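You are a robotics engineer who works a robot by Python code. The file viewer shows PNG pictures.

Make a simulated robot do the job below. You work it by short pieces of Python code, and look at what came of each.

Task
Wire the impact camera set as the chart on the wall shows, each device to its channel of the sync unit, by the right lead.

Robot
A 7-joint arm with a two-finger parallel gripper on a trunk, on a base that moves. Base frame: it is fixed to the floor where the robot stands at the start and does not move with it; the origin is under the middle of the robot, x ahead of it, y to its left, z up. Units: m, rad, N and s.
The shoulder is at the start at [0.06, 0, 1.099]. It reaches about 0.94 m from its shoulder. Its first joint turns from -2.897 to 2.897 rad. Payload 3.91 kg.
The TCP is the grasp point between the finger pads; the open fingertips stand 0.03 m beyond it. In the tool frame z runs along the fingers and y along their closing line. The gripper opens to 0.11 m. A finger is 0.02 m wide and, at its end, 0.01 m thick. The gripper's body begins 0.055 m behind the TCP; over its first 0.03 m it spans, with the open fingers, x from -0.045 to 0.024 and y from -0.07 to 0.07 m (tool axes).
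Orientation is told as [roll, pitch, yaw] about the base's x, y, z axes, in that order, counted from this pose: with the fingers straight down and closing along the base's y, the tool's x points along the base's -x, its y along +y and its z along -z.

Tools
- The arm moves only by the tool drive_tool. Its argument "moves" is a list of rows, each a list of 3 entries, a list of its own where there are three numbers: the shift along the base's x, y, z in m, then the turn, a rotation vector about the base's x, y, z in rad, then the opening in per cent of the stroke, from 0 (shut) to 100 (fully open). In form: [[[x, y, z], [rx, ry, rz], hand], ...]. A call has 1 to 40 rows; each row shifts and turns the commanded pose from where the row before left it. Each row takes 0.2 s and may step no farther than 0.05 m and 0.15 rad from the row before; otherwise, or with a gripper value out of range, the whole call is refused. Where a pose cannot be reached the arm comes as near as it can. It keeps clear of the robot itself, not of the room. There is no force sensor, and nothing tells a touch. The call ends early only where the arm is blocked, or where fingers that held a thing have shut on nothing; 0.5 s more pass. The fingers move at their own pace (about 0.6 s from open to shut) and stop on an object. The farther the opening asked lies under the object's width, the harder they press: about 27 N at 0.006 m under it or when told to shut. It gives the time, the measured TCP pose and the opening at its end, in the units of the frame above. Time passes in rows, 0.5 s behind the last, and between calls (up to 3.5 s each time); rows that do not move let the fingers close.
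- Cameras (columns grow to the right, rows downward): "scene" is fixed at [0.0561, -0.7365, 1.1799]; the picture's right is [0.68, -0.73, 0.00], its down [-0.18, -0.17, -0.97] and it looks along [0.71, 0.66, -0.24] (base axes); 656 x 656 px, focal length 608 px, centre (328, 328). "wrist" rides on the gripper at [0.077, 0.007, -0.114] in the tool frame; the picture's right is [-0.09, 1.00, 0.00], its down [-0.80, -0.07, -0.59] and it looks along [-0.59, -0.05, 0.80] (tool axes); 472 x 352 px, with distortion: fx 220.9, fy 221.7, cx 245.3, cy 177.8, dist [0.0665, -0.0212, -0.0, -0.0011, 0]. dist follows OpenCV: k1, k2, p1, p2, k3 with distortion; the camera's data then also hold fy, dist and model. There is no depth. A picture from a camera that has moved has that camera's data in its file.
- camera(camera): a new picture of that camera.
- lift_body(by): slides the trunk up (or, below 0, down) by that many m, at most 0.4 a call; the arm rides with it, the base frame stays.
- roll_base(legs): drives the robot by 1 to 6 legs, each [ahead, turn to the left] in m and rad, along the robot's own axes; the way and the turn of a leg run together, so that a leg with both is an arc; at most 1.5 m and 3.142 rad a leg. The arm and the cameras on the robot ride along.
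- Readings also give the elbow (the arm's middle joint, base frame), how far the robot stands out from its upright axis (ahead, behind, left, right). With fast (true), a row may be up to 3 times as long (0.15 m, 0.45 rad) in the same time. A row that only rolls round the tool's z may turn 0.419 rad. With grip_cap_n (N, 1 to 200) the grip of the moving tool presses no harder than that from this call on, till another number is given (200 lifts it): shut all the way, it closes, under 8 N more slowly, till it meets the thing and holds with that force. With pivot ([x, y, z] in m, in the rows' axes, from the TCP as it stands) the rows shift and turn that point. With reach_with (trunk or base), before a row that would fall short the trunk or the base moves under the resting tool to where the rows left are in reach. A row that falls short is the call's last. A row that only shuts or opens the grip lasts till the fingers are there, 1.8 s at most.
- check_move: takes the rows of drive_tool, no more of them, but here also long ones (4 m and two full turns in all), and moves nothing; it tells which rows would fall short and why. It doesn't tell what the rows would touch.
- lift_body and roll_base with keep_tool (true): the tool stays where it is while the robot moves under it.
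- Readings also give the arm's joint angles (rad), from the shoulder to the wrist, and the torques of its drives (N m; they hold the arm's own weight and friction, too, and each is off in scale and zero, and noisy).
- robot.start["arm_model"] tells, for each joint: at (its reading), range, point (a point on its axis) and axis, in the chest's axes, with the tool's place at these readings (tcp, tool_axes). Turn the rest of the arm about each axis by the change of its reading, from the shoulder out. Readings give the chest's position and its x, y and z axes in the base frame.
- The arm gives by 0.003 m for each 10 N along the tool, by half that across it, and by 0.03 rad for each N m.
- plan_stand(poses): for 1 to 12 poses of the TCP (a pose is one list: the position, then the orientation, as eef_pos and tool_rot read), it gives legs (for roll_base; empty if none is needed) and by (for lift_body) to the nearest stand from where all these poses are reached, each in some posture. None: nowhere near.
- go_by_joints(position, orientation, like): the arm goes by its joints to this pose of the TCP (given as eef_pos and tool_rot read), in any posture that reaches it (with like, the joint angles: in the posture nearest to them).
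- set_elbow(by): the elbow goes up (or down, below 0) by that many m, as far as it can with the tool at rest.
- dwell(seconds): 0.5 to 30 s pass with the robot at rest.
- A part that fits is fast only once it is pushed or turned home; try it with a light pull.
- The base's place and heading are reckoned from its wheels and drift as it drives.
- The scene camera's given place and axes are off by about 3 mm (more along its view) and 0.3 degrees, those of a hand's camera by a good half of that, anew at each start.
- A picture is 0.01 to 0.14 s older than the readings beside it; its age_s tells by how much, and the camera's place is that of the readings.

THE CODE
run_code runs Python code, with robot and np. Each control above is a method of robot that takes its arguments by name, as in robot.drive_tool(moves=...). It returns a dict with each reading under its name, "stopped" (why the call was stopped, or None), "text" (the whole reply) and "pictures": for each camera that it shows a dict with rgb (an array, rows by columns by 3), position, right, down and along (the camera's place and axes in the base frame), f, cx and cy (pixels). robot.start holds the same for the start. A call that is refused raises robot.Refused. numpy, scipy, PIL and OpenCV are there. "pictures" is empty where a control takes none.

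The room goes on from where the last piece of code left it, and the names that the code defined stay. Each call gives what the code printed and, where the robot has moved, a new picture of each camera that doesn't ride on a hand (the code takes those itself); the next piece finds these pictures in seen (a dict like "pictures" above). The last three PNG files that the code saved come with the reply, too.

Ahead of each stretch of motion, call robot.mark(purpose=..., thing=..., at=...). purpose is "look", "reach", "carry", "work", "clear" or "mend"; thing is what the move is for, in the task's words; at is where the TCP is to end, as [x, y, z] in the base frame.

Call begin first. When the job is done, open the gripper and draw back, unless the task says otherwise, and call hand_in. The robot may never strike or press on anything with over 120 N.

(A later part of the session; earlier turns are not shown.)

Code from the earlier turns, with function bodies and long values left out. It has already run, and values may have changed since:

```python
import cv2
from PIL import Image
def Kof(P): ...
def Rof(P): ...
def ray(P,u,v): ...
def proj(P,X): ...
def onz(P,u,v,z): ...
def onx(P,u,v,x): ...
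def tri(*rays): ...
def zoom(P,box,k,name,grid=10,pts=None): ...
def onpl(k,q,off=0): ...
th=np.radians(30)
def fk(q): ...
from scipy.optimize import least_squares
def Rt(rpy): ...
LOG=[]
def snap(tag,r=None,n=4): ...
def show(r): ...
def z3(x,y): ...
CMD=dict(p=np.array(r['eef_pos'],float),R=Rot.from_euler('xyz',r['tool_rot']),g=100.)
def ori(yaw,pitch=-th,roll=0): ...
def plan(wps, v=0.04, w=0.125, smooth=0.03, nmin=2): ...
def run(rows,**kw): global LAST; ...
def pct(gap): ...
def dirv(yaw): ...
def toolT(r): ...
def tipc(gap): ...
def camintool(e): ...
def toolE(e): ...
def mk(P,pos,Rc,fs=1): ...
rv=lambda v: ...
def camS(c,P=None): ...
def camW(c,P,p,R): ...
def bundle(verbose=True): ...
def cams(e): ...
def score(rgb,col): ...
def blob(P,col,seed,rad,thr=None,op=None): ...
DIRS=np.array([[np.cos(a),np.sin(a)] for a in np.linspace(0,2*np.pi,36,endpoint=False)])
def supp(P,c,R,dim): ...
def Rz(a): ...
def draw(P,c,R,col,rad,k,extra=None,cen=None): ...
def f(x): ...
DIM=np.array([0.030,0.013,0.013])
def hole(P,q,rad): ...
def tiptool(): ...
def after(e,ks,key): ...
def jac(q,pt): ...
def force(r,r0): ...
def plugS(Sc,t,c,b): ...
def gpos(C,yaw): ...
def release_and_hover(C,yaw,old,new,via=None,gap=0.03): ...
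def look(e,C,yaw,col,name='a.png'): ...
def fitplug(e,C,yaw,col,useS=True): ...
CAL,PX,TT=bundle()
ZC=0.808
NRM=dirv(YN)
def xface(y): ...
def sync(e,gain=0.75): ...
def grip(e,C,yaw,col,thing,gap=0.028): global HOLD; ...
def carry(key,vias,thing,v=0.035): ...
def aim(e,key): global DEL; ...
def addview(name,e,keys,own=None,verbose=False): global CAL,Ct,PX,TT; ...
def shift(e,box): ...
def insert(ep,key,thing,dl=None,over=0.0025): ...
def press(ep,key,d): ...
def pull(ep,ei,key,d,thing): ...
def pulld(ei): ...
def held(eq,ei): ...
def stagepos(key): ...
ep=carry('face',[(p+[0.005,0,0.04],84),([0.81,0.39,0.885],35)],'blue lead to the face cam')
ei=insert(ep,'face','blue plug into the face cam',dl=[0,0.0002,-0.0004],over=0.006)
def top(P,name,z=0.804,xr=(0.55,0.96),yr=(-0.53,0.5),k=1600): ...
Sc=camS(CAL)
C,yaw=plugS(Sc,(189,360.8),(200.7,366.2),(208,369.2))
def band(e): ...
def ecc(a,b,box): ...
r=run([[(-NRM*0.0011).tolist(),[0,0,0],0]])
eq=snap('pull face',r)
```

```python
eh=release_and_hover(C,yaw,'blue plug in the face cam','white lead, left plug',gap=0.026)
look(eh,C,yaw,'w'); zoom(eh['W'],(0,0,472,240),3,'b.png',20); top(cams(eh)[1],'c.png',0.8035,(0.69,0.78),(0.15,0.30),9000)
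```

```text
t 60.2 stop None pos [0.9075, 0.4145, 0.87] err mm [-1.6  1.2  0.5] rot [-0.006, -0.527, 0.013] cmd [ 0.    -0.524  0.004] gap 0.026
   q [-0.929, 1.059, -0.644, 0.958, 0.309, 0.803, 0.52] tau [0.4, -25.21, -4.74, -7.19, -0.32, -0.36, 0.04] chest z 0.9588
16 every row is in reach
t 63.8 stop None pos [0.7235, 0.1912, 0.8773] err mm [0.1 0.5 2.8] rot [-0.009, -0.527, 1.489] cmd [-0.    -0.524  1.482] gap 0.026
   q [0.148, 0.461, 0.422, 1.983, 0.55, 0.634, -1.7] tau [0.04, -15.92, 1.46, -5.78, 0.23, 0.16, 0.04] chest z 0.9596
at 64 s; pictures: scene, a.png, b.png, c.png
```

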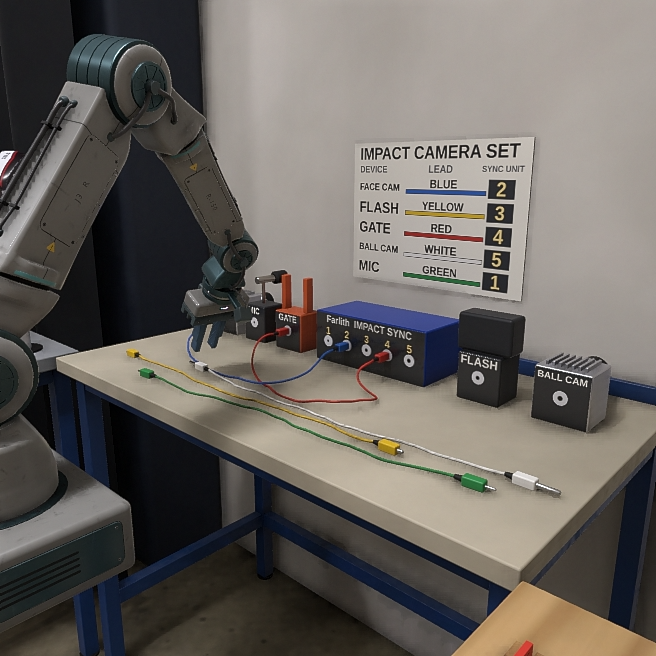

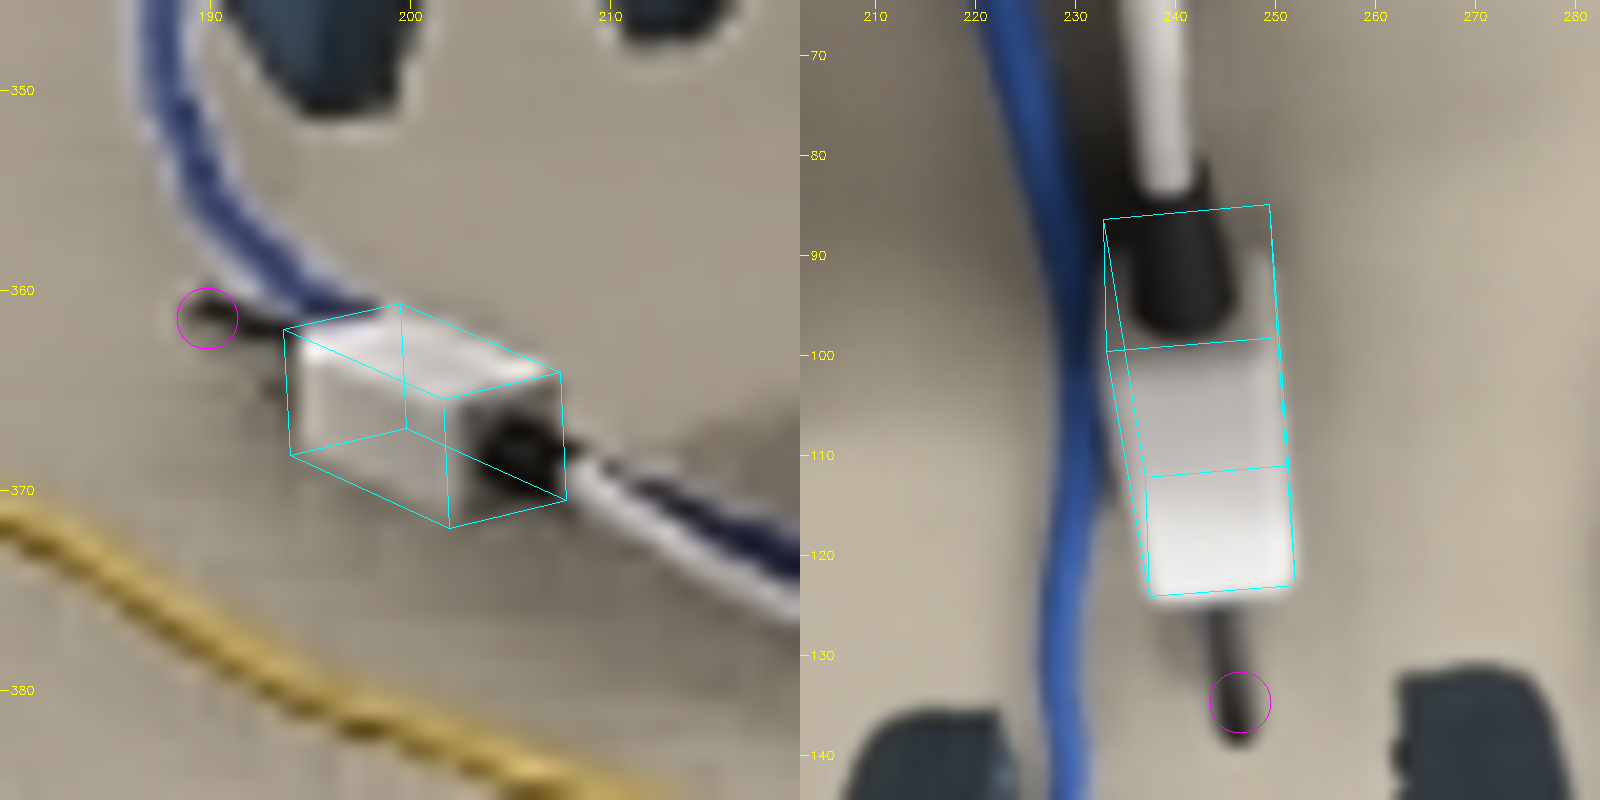

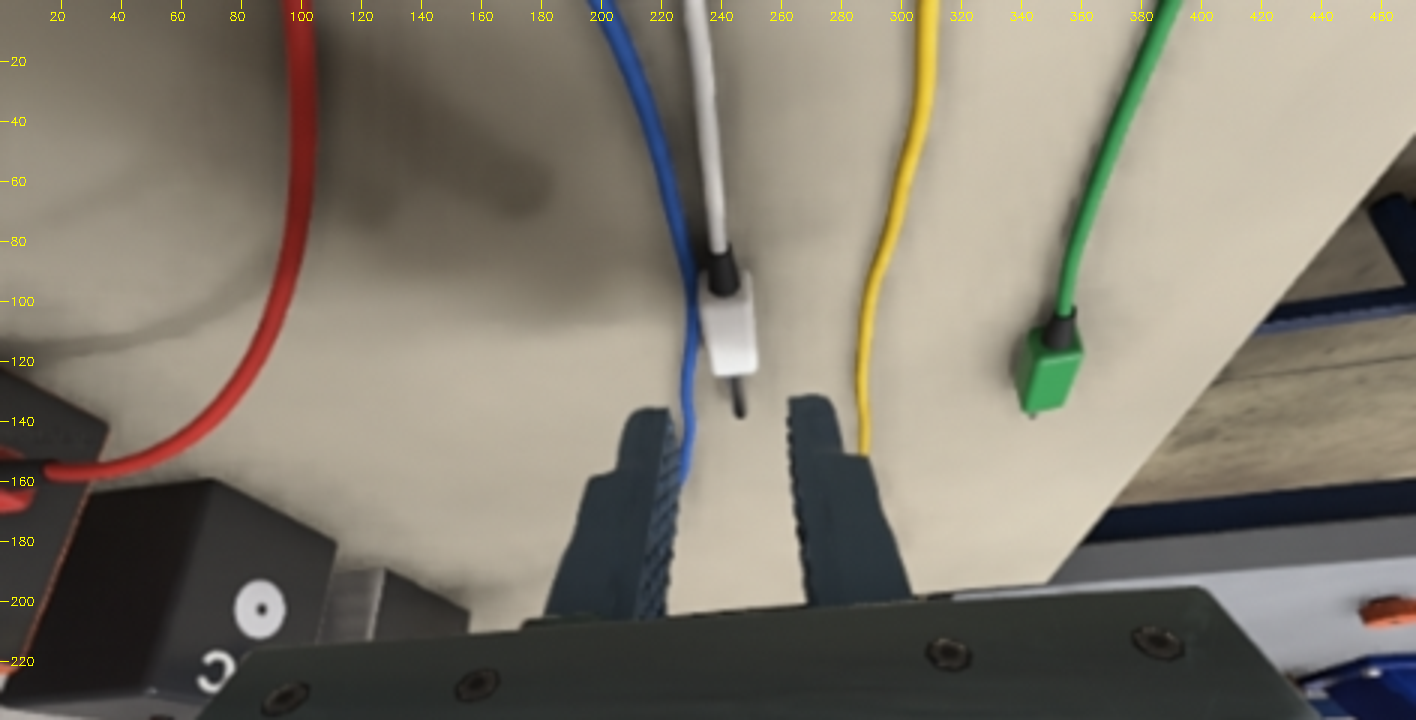

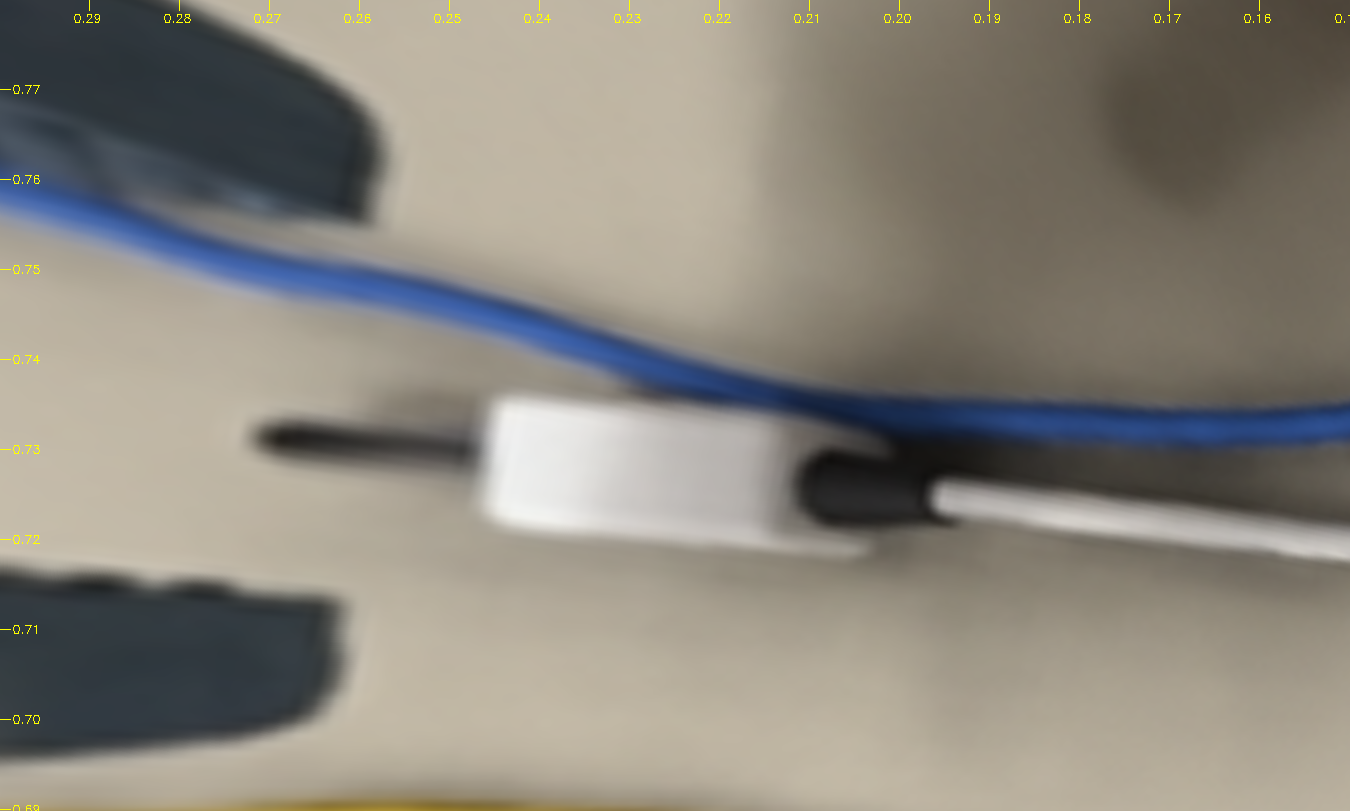

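```python
C=np.array([0.7260,0.2170,ZC]); yaw=np.radians(85)
CMD['p']=CMD['p']+[0,0.0003,0.001]
g=C-0.0115*dirv(yaw); g[2]=0.8374
robot.mark(purpose='reach',thing='white lead, left plug',at=g.tolist())
G=CMD['g']
r=run(plan([(g-0.002*dirv(yaw)+[0,0,0.018],ori(yaw),G),(g,ori(yaw),G)],v=0.02,smooth=0.012)); ed=snap('down w',r)
p,R=toolE(ed); print(p,R.T@(C-p)); look(ed,C,yaw,'w')
```

```text
t 65.1 stop None pos [0.7258, 0.2054, 0.8373] err mm [ 0.8 -0.1 -0.1] rot [-0.007, -0.525, 1.487] cmd [ 0.    -0.524  1.484] gap 0.026
   q [0.126, 0.55, 0.438, 1.991, 0.557, 0.532, -1.719] tau [0.48, -16.61, 2.09, -5.7, 0.21, 0.07, -0.05] chest z 0.9596
[0.7255 0.2063 0.8376] [0.0055 0.0007 0.031 ]
at 65 s; pictures: scene, a.png
```

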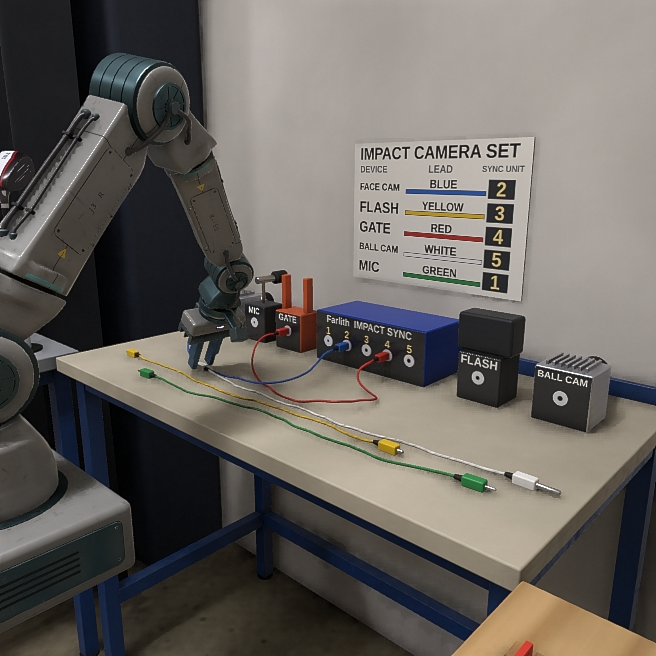

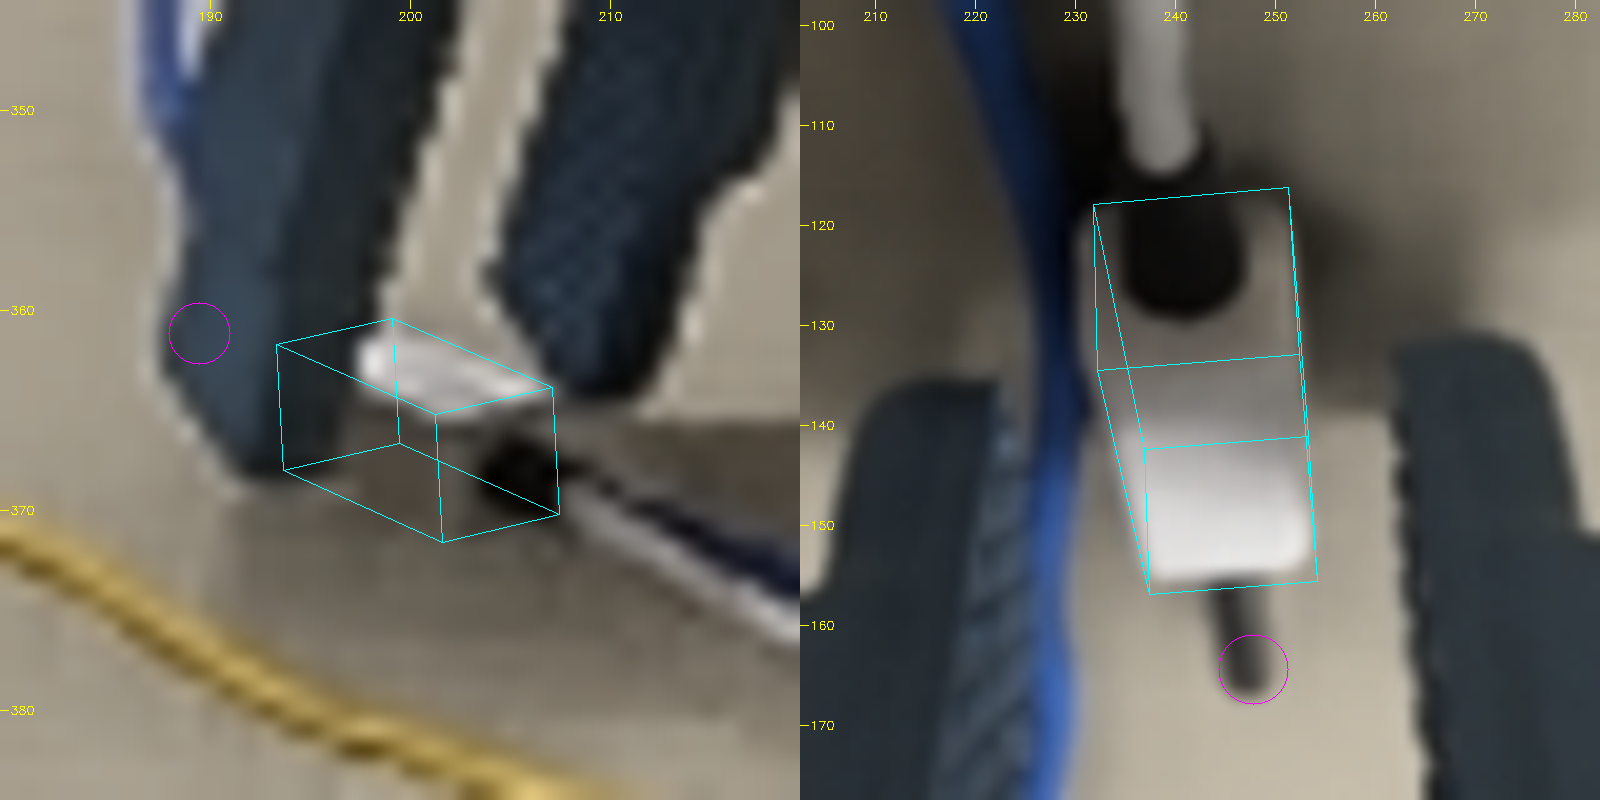

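```python
r=run([[[0,0,0],[0,0,0],0]]); eg=snap('grip w',r)
p,R=toolE(eg); c=R.T@(C-p); print(c); c[1]=0; HOLD=dict(c=c,R=Rt([0,-th,0]).T,col='w',e=eg); look(eg,C,yaw,'w')
```

```text
t 65.6 stop None pos [0.7259, 0.2054, 0.8372] err mm [ 0.9 -0.1 -0.2] rot [-0.007, -0.525, 1.487] cmd [ 0.    -0.524  1.484] gap 0.013
   q [0.124, 0.55, 0.436, 1.991, 0.557, 0.532, -1.719] tau [0.04, -16.4, 2.01, -5.9, 0.25, 0.15, 0.01] chest z 0.9596
[0.0055 0.0008 0.0309]
at 66 s; pictures: scene, a.png
```

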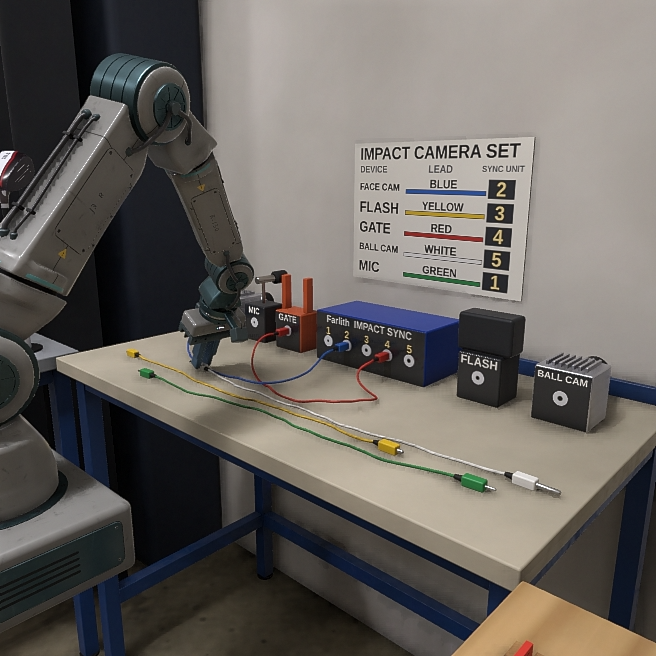

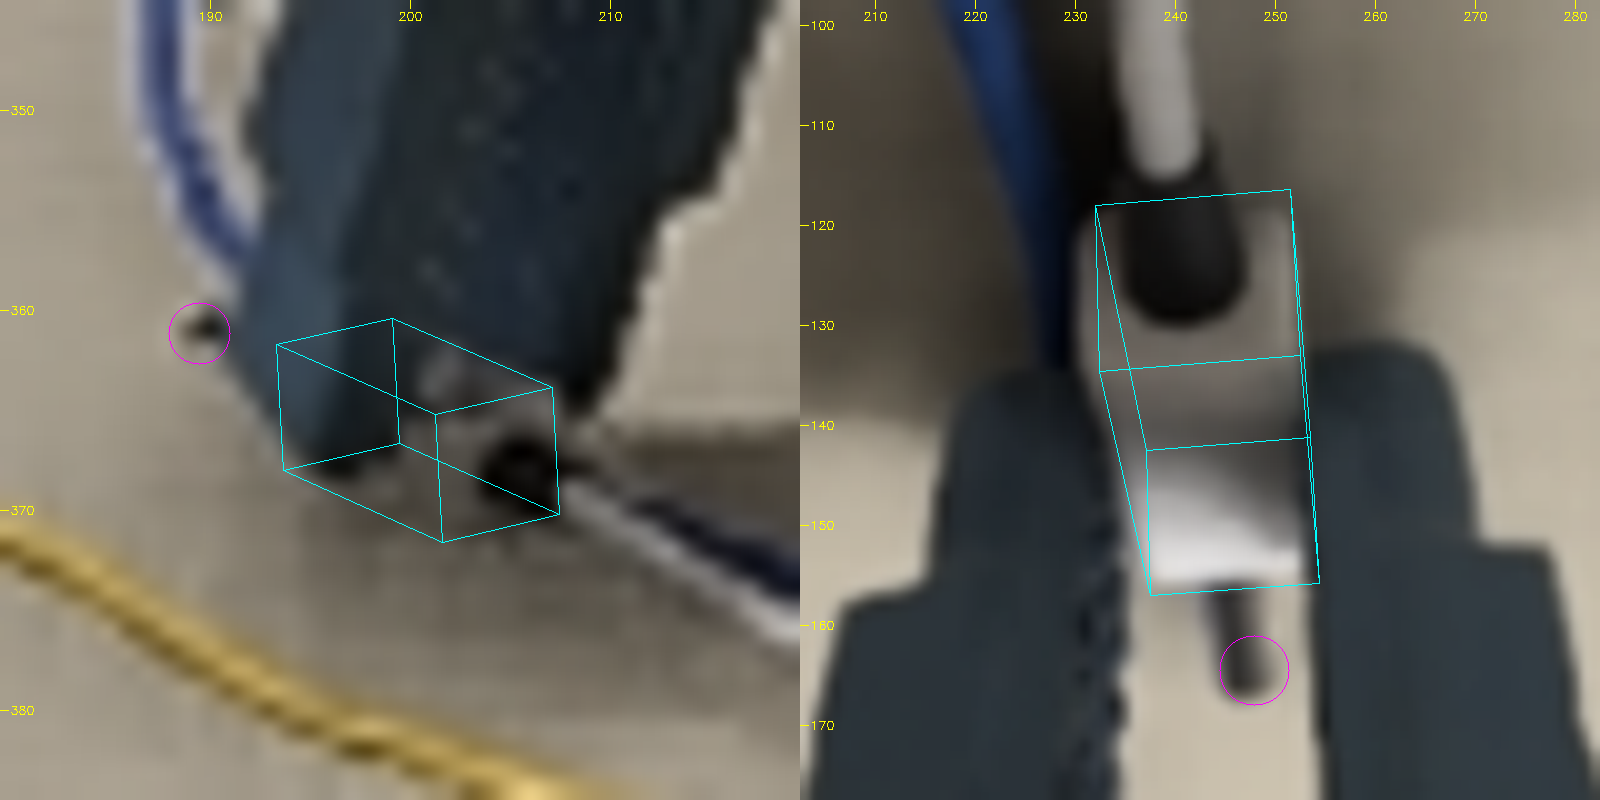

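```python
p=CMD['p']
ep=carry('5',[(p+[0,-0.008,0.055],82),([0.775,0.03,0.915],42),([0.825,-0.11,0.897],5)],'white lead to sync unit channel 5')
```

```text
16 every row is in reach
t 69.3 stop None pos [0.87, -0.1287, 0.8748] err mm [ 0.9 -2.   0.3] rot [-0.007, -0.528, 0.006] cmd [-0.    -0.524  0.004] gap 0.013
   q [0.129, 0.56, -0.159, 1.763, 0.6, 0.363, -0.763] tau [0.48, -18.65, -0.63, -7.24, 0.19, -0.26, -0.04] chest z 0.9596
dist 0.0119 pred px [249.5408 171.063 ] hole px [249.3164 170.9546] axis px [248.0811 171.7191] tip px [246.9691 164.6252]
corr by picture [-0.0057  1.2143 -0.7089] by model [-0.0057  1.4228 -0.5797]
at 71 s; pictures: scene, a.png, b.png
```

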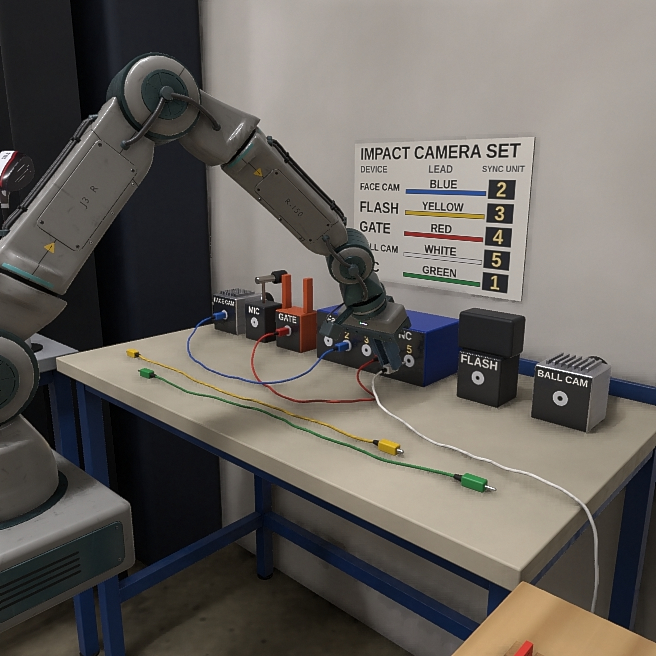

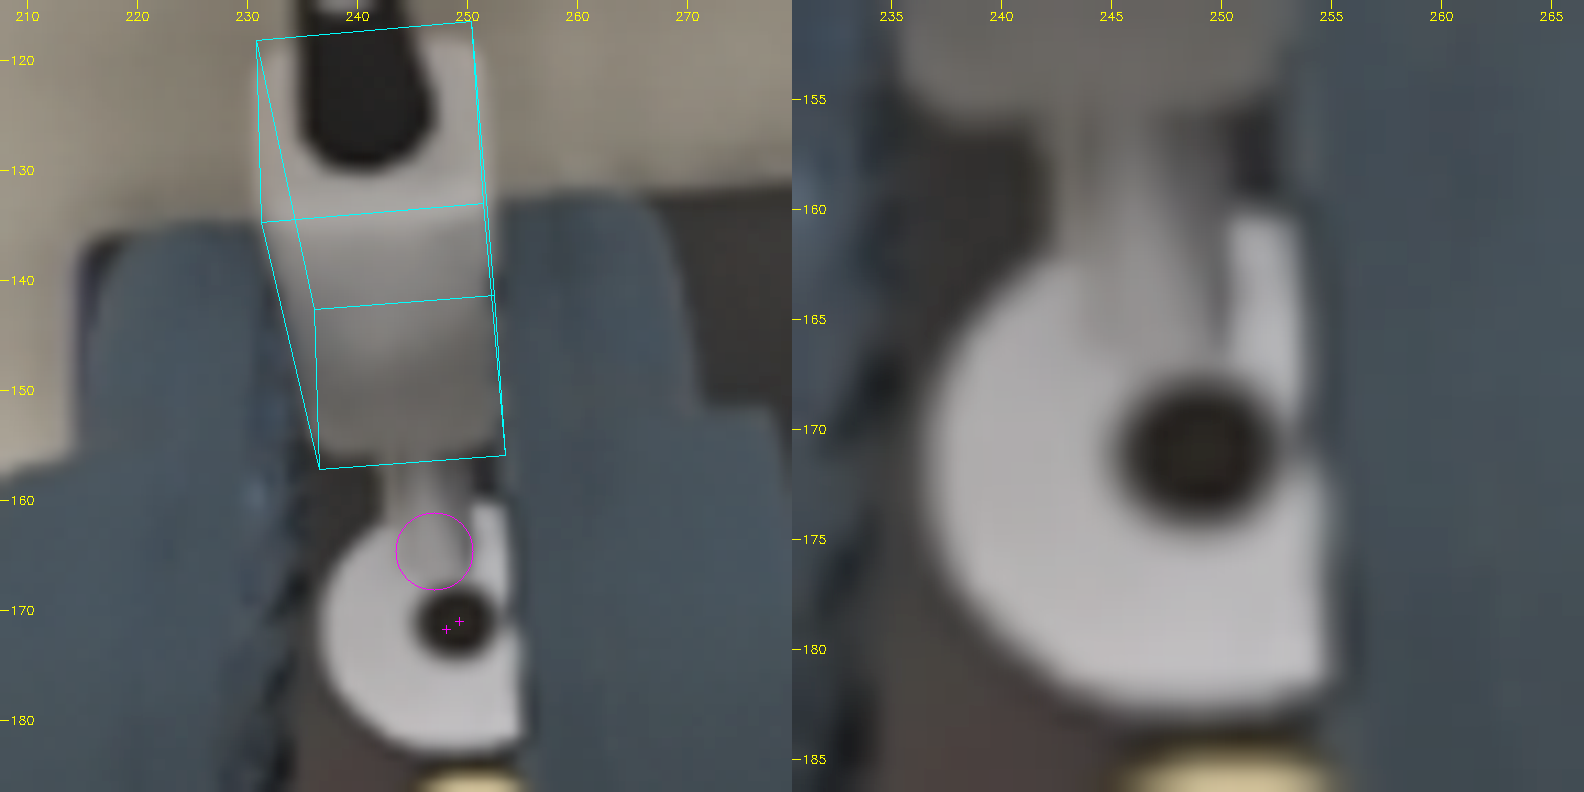

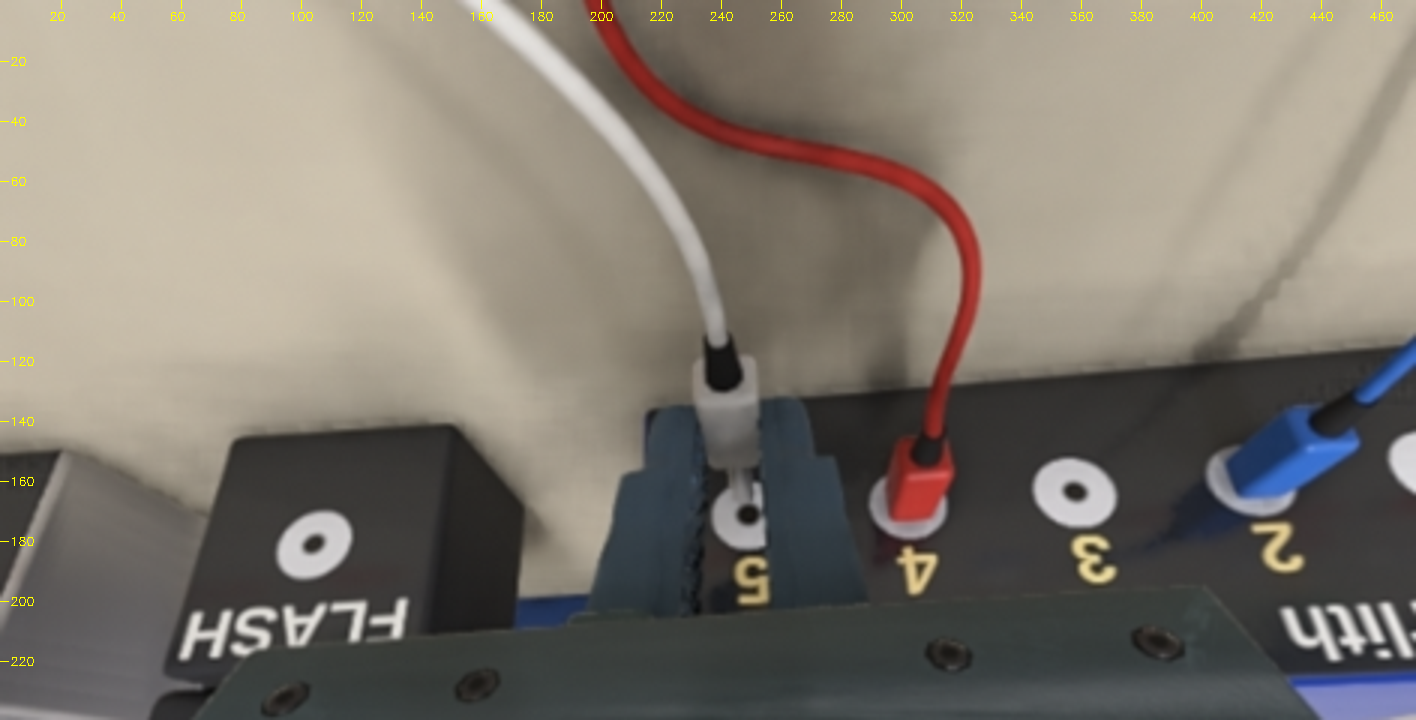

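```python
ei=insert(ep,'5','white plug into sync unit channel 5',dl=[0,0.0011,-0.0004],over=0.0055)
print(band(ei))
```

```text
t 74.2 stop None pos [0.9119, -0.1263, 0.8748] err mm [-4.7 -0.9  0.7] rot [-0.001, -0.519, 0.003] cmd [-0.    -0.524  0.004] gap 0.013
   q [0.084, 0.658, -0.209, 1.588, 0.562, 0.454, -0.675] tau [-0.45, -19.55, -0.11, -10.83, 0.59, -1.98, -0.02] chest z 0.9599
F [10.  -0.9 -0.7]
tool [ 0.912  -0.1271  0.8753] plug face to socket mm [ 0.3  0.7 -0.7]
(np.float64(156.22), np.float64(168.2), np.float64(11.98))
at 75 s; pictures: scene, a.png, b.png
```

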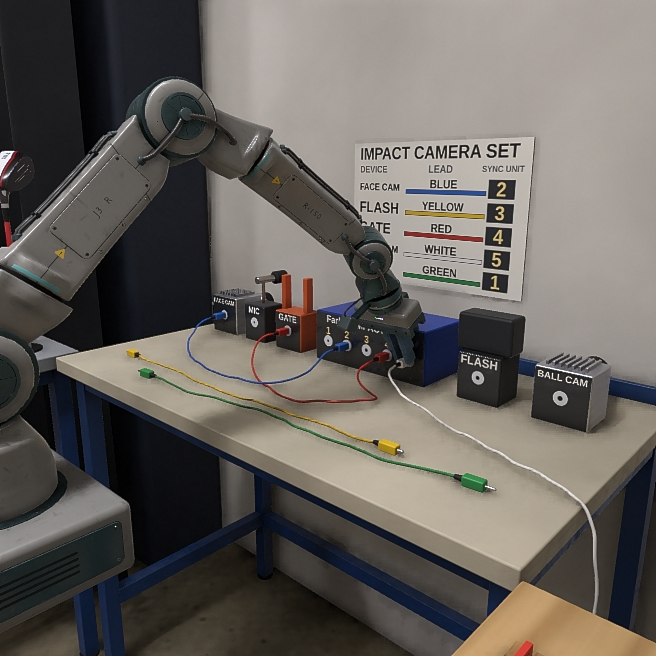

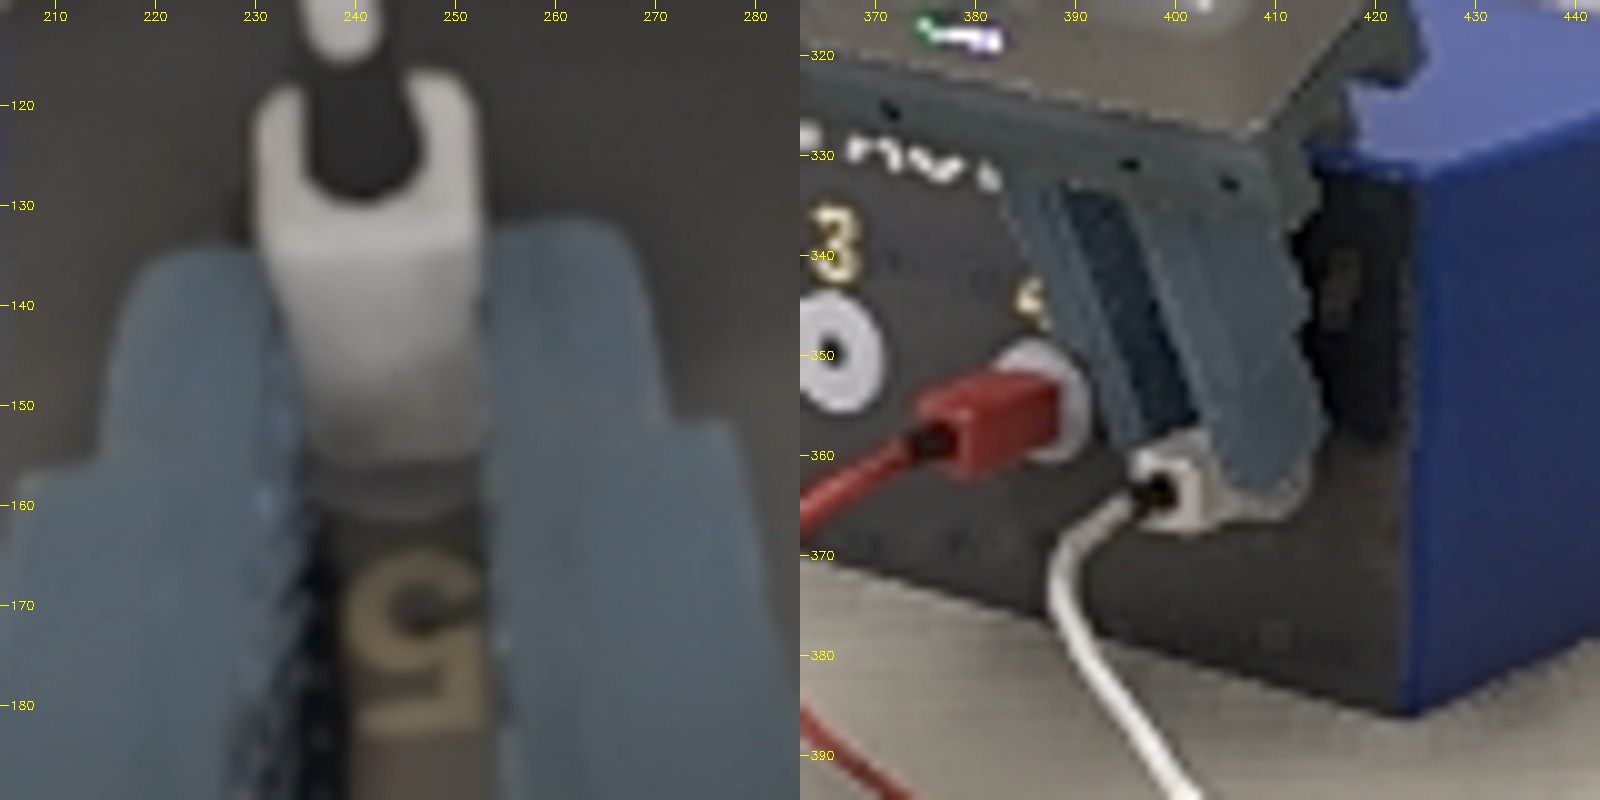

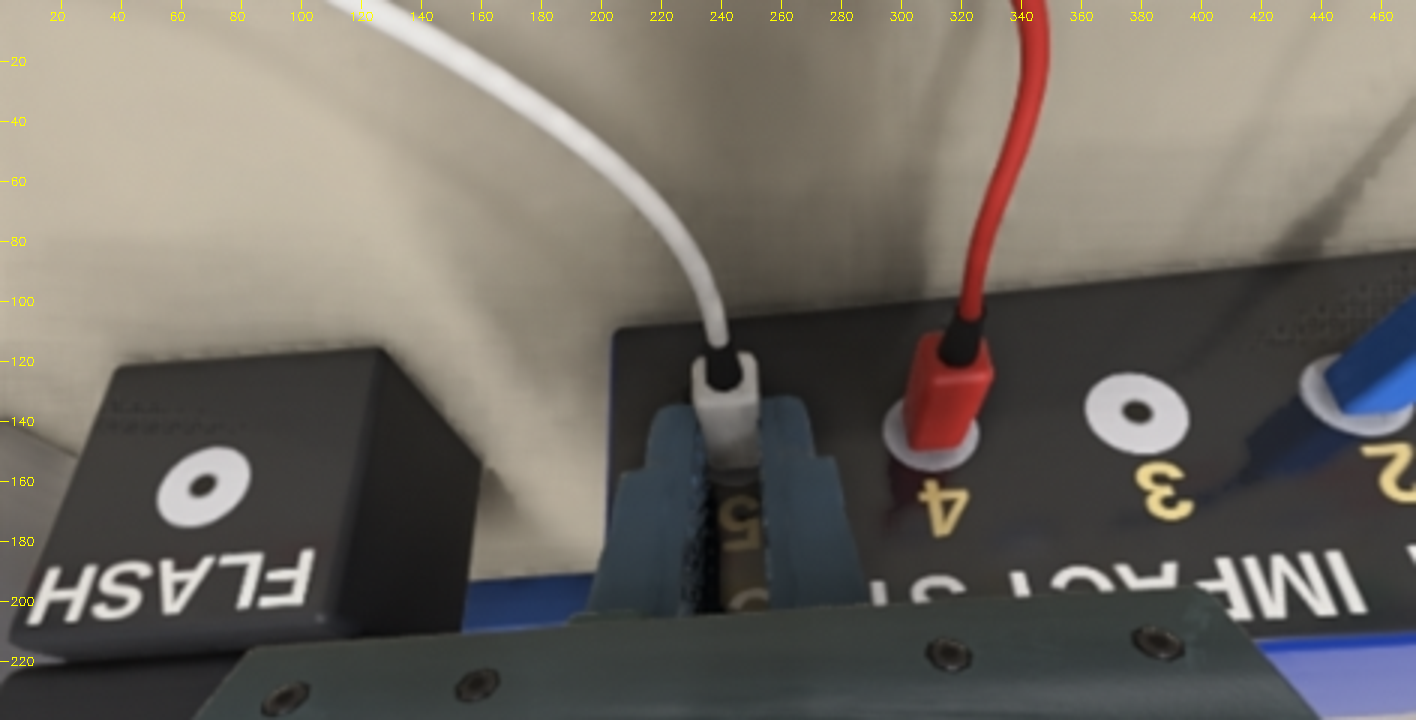

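```python
eq=pull(ep,ei,'5',0.0070,'white plug in channel 5'); print(held(eq,ei))
Sc=cams(eq)[0]; top(Sc,'b.png'); zoom(Sc,(440,400,656,656),5,'c.png',20)
for q in[(445,423),(475,441),(505,460),(540,474),(565,489),(583,505)]: print(q,onz(Sc,*q,0.8037))
```

```text
t 76.3 stop None pos [0.9122, -0.1264, 0.875] err mm [ 2.6 -1.   0.9] rot [-0.003, -0.532, 0.001] cmd [-0.    -0.524  0.004] gap 0.013
   q [0.093, 0.648, -0.194, 1.609, 0.572, 0.426, -0.689] tau [-0.26, -19.43, -0.52, -4.99, 0.02, 0.79, -0.03] chest z 0.9589
F [-6.1  1.7  1.2] moved mm [ 0.1  0.7 -0.4]
tool [ 0.912  -0.1264  0.8749] plug face to socket mm [-0.2  0.1 -0.7]
True
(445, 423) [ 0.8217 -0.2797  0.8037]
(475, 441) [ 0.7955 -0.3461  0.8037]
(505, 460) [ 0.7698 -0.4057  0.8037]
(540, 474) [ 0.7642 -0.4568  0.8037]
(565, 489) [ 0.7484 -0.4955  0.8037]
(583, 505) [ 0.7262 -0.5255  0.8037]
at 77 s; pictures: scene, a.png, b.png, c.png
```

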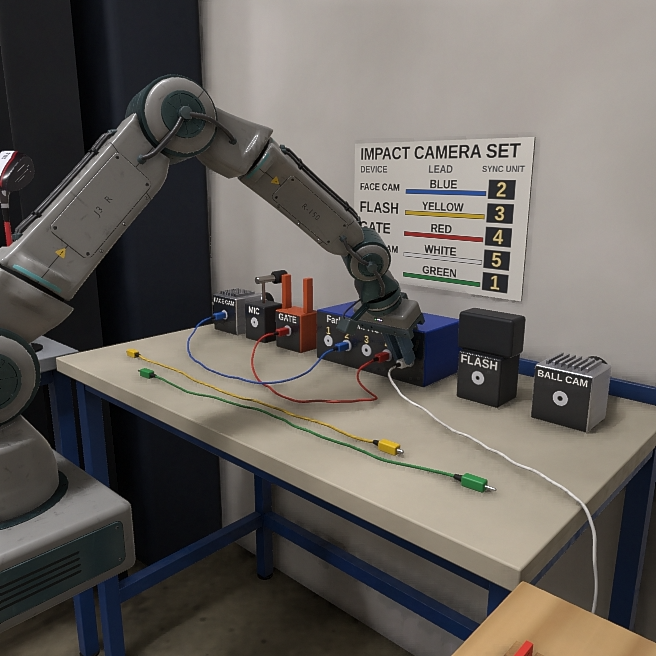

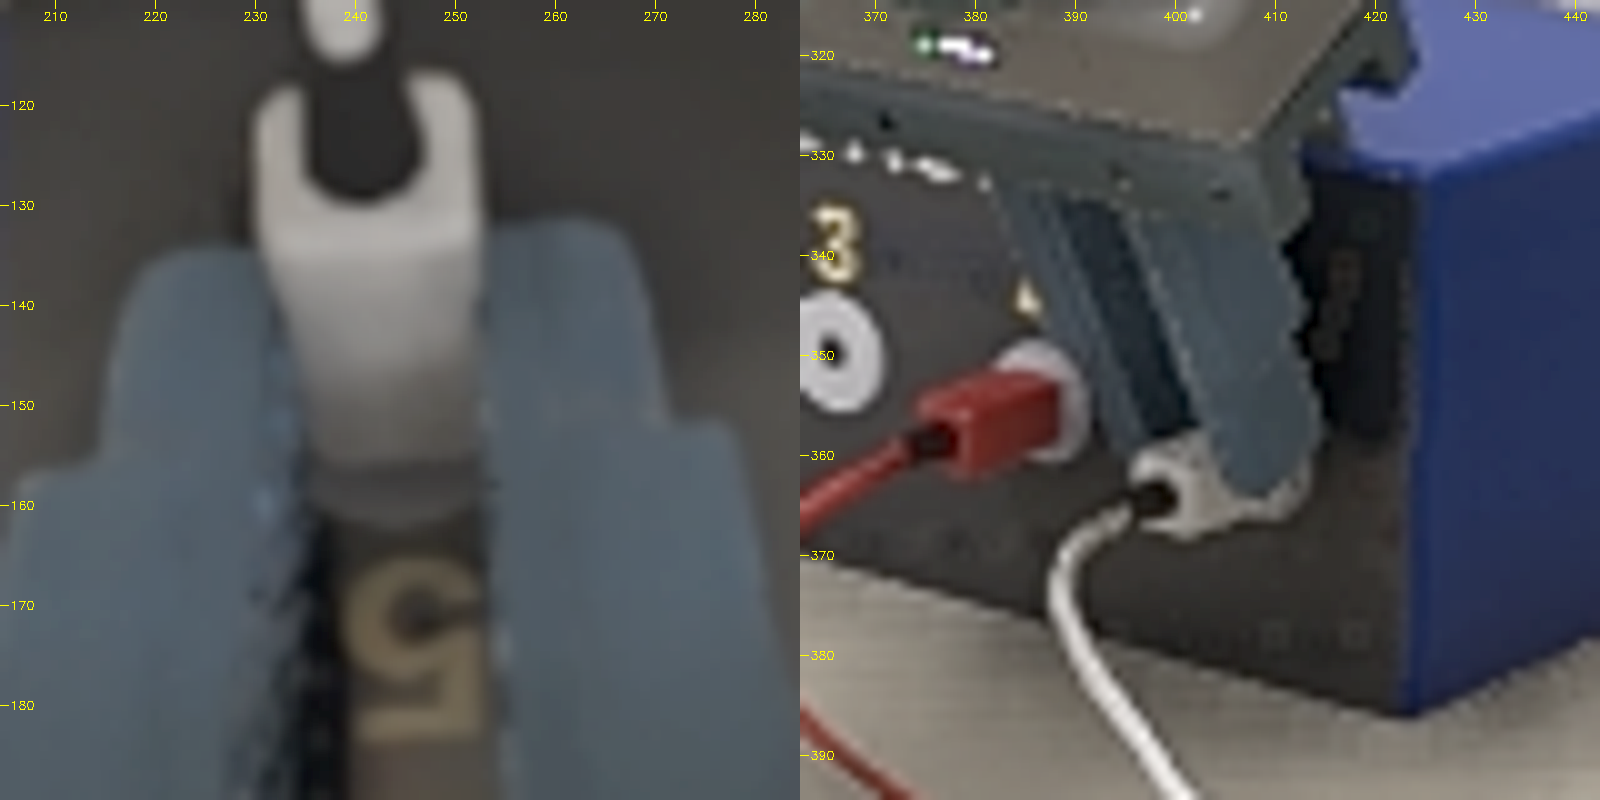

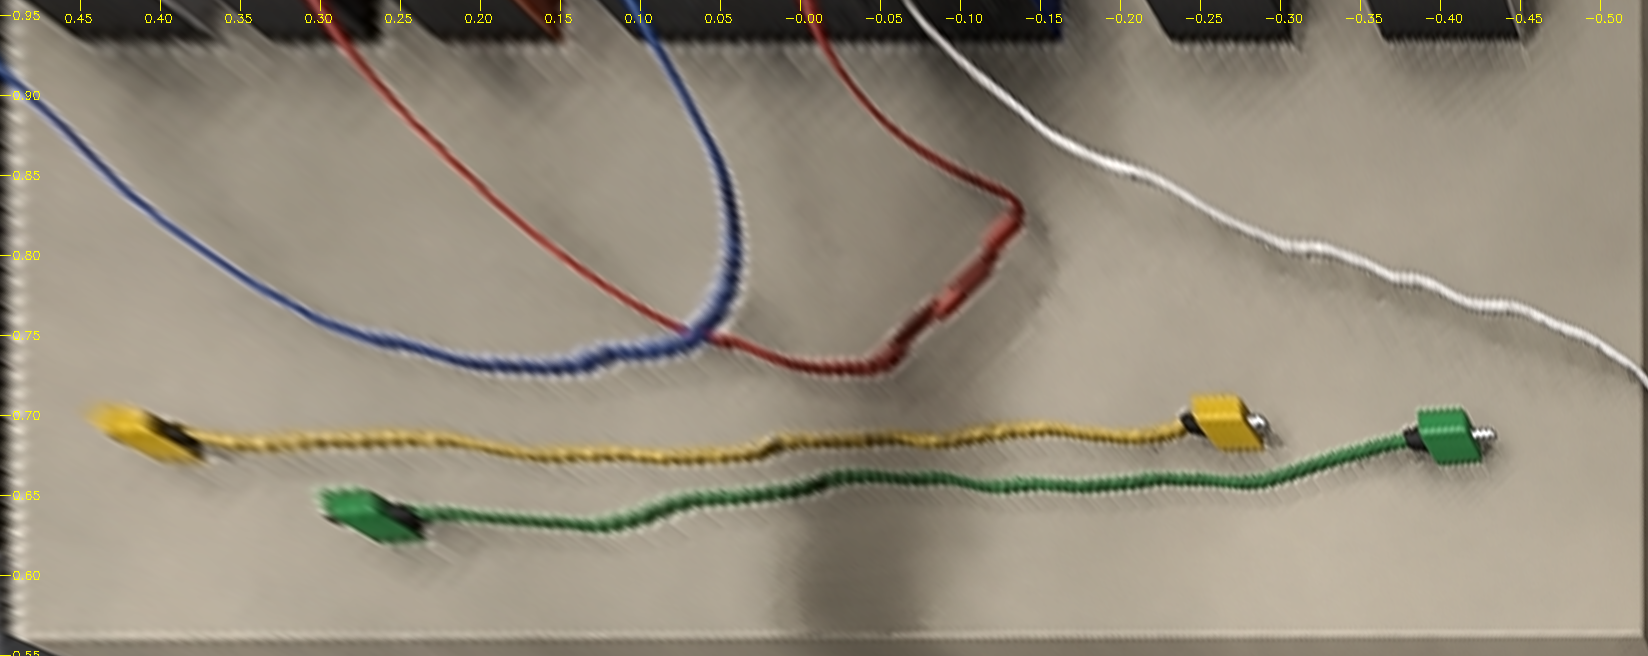

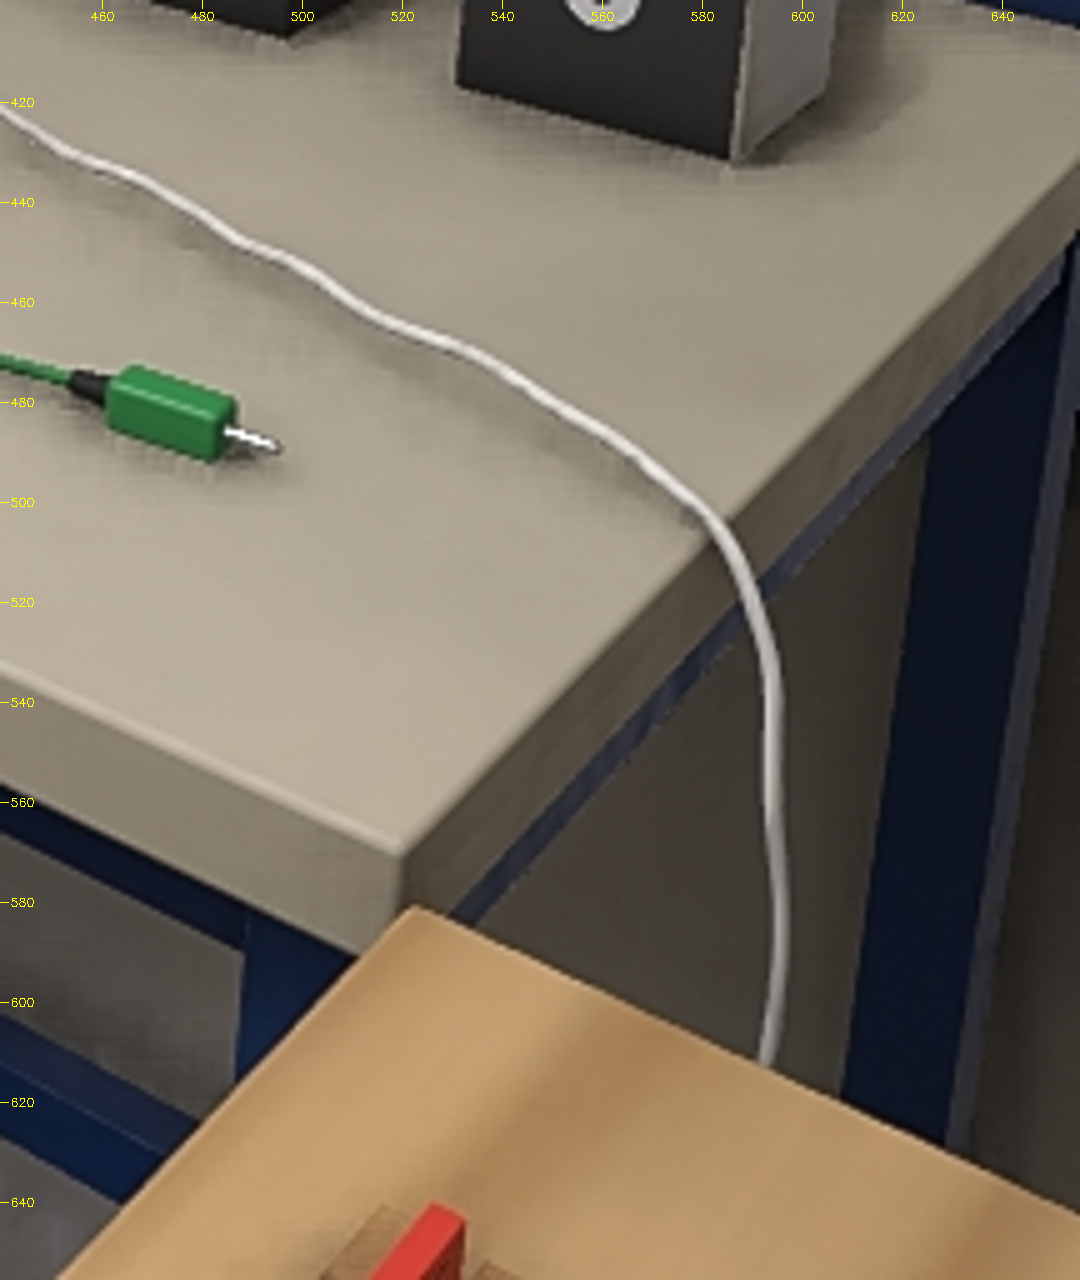

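```python
def fitS(e,col,C,yaw,rad=16):
    Sc=cams(e)[0]; hs=(blob(Sc,col,proj(Sc,C)[0],rad,op=4 if C[1]<0 else 3.2)@DIRS.T).max(0)
    s=least_squares(lambda x:supp(Sc,np.r_[x[:2],ZC],Rz(x[2]),DIM)-hs+x[3]*100,np.r_[C[:2],yaw,0],x_scale=.001)
    print('scene fit',s.x[:2],np.degrees(s.x[2]).round(1),s.fun.std()); return np.r_[s.x[:2],ZC],s.x[2]
C,yaw=fitS(eq,'y',PX['yR'],np.radians(-90))
eh=release_and_hover(C,yaw,'white plug in channel 5','yellow lead, right plug',gap=0.026)
C2,yaw2=fitplug(eh,C,yaw,'y'); zoom(eh['W'],(0,0,472,240),3,'b.png',20)
```

```text
scene fit [ 0.6885 -0.2717] -90.5 0.4623151252236896
t 77.0 stop None pos [0.9108, -0.1248, 0.8737] err mm [-0.3  0.6 -0.4] rot [-0.004, -0.522, 0.001] cmd [-0.    -0.524  0.004] gap 0.0258
   q [0.084, 0.653, -0.204, 1.604, 0.565, 0.436, -0.679] tau [-0.08, -20.43, -1.77, -7.78, 0.01, -0.34, 0.05] chest z 0.9589
16 every row is in reach
t 80.5 stop None pos [0.6881, -0.2485, 0.8753] err mm [-0.6 -1.3  0.8] rot [-0.003, -0.524, -1.578] cmd [ 0.    -0.524 -1.579] gap 0.0258
   q [-0.572, 0.812, -1.237, 2.012, 0.518, 0.595, 0.738] tau [0.35, -14.58, -7.05, -4.86, -0.29, -0.37, 0.04] chest z 0.9588
fit [ 0.6898 -0.271   0.808 ] -88.9 bias -0.47927372589069395 rms 0.41468409351276514 vs scene [0.0013 0.0007 0.    ]
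tri (array([ 0.6896, -0.2711,  0.8076]), [np.float64(0.00027328994444995625), np.float64(0.00027328994444994893)])
at 81 s; pictures: scene, a.png, b.png
```

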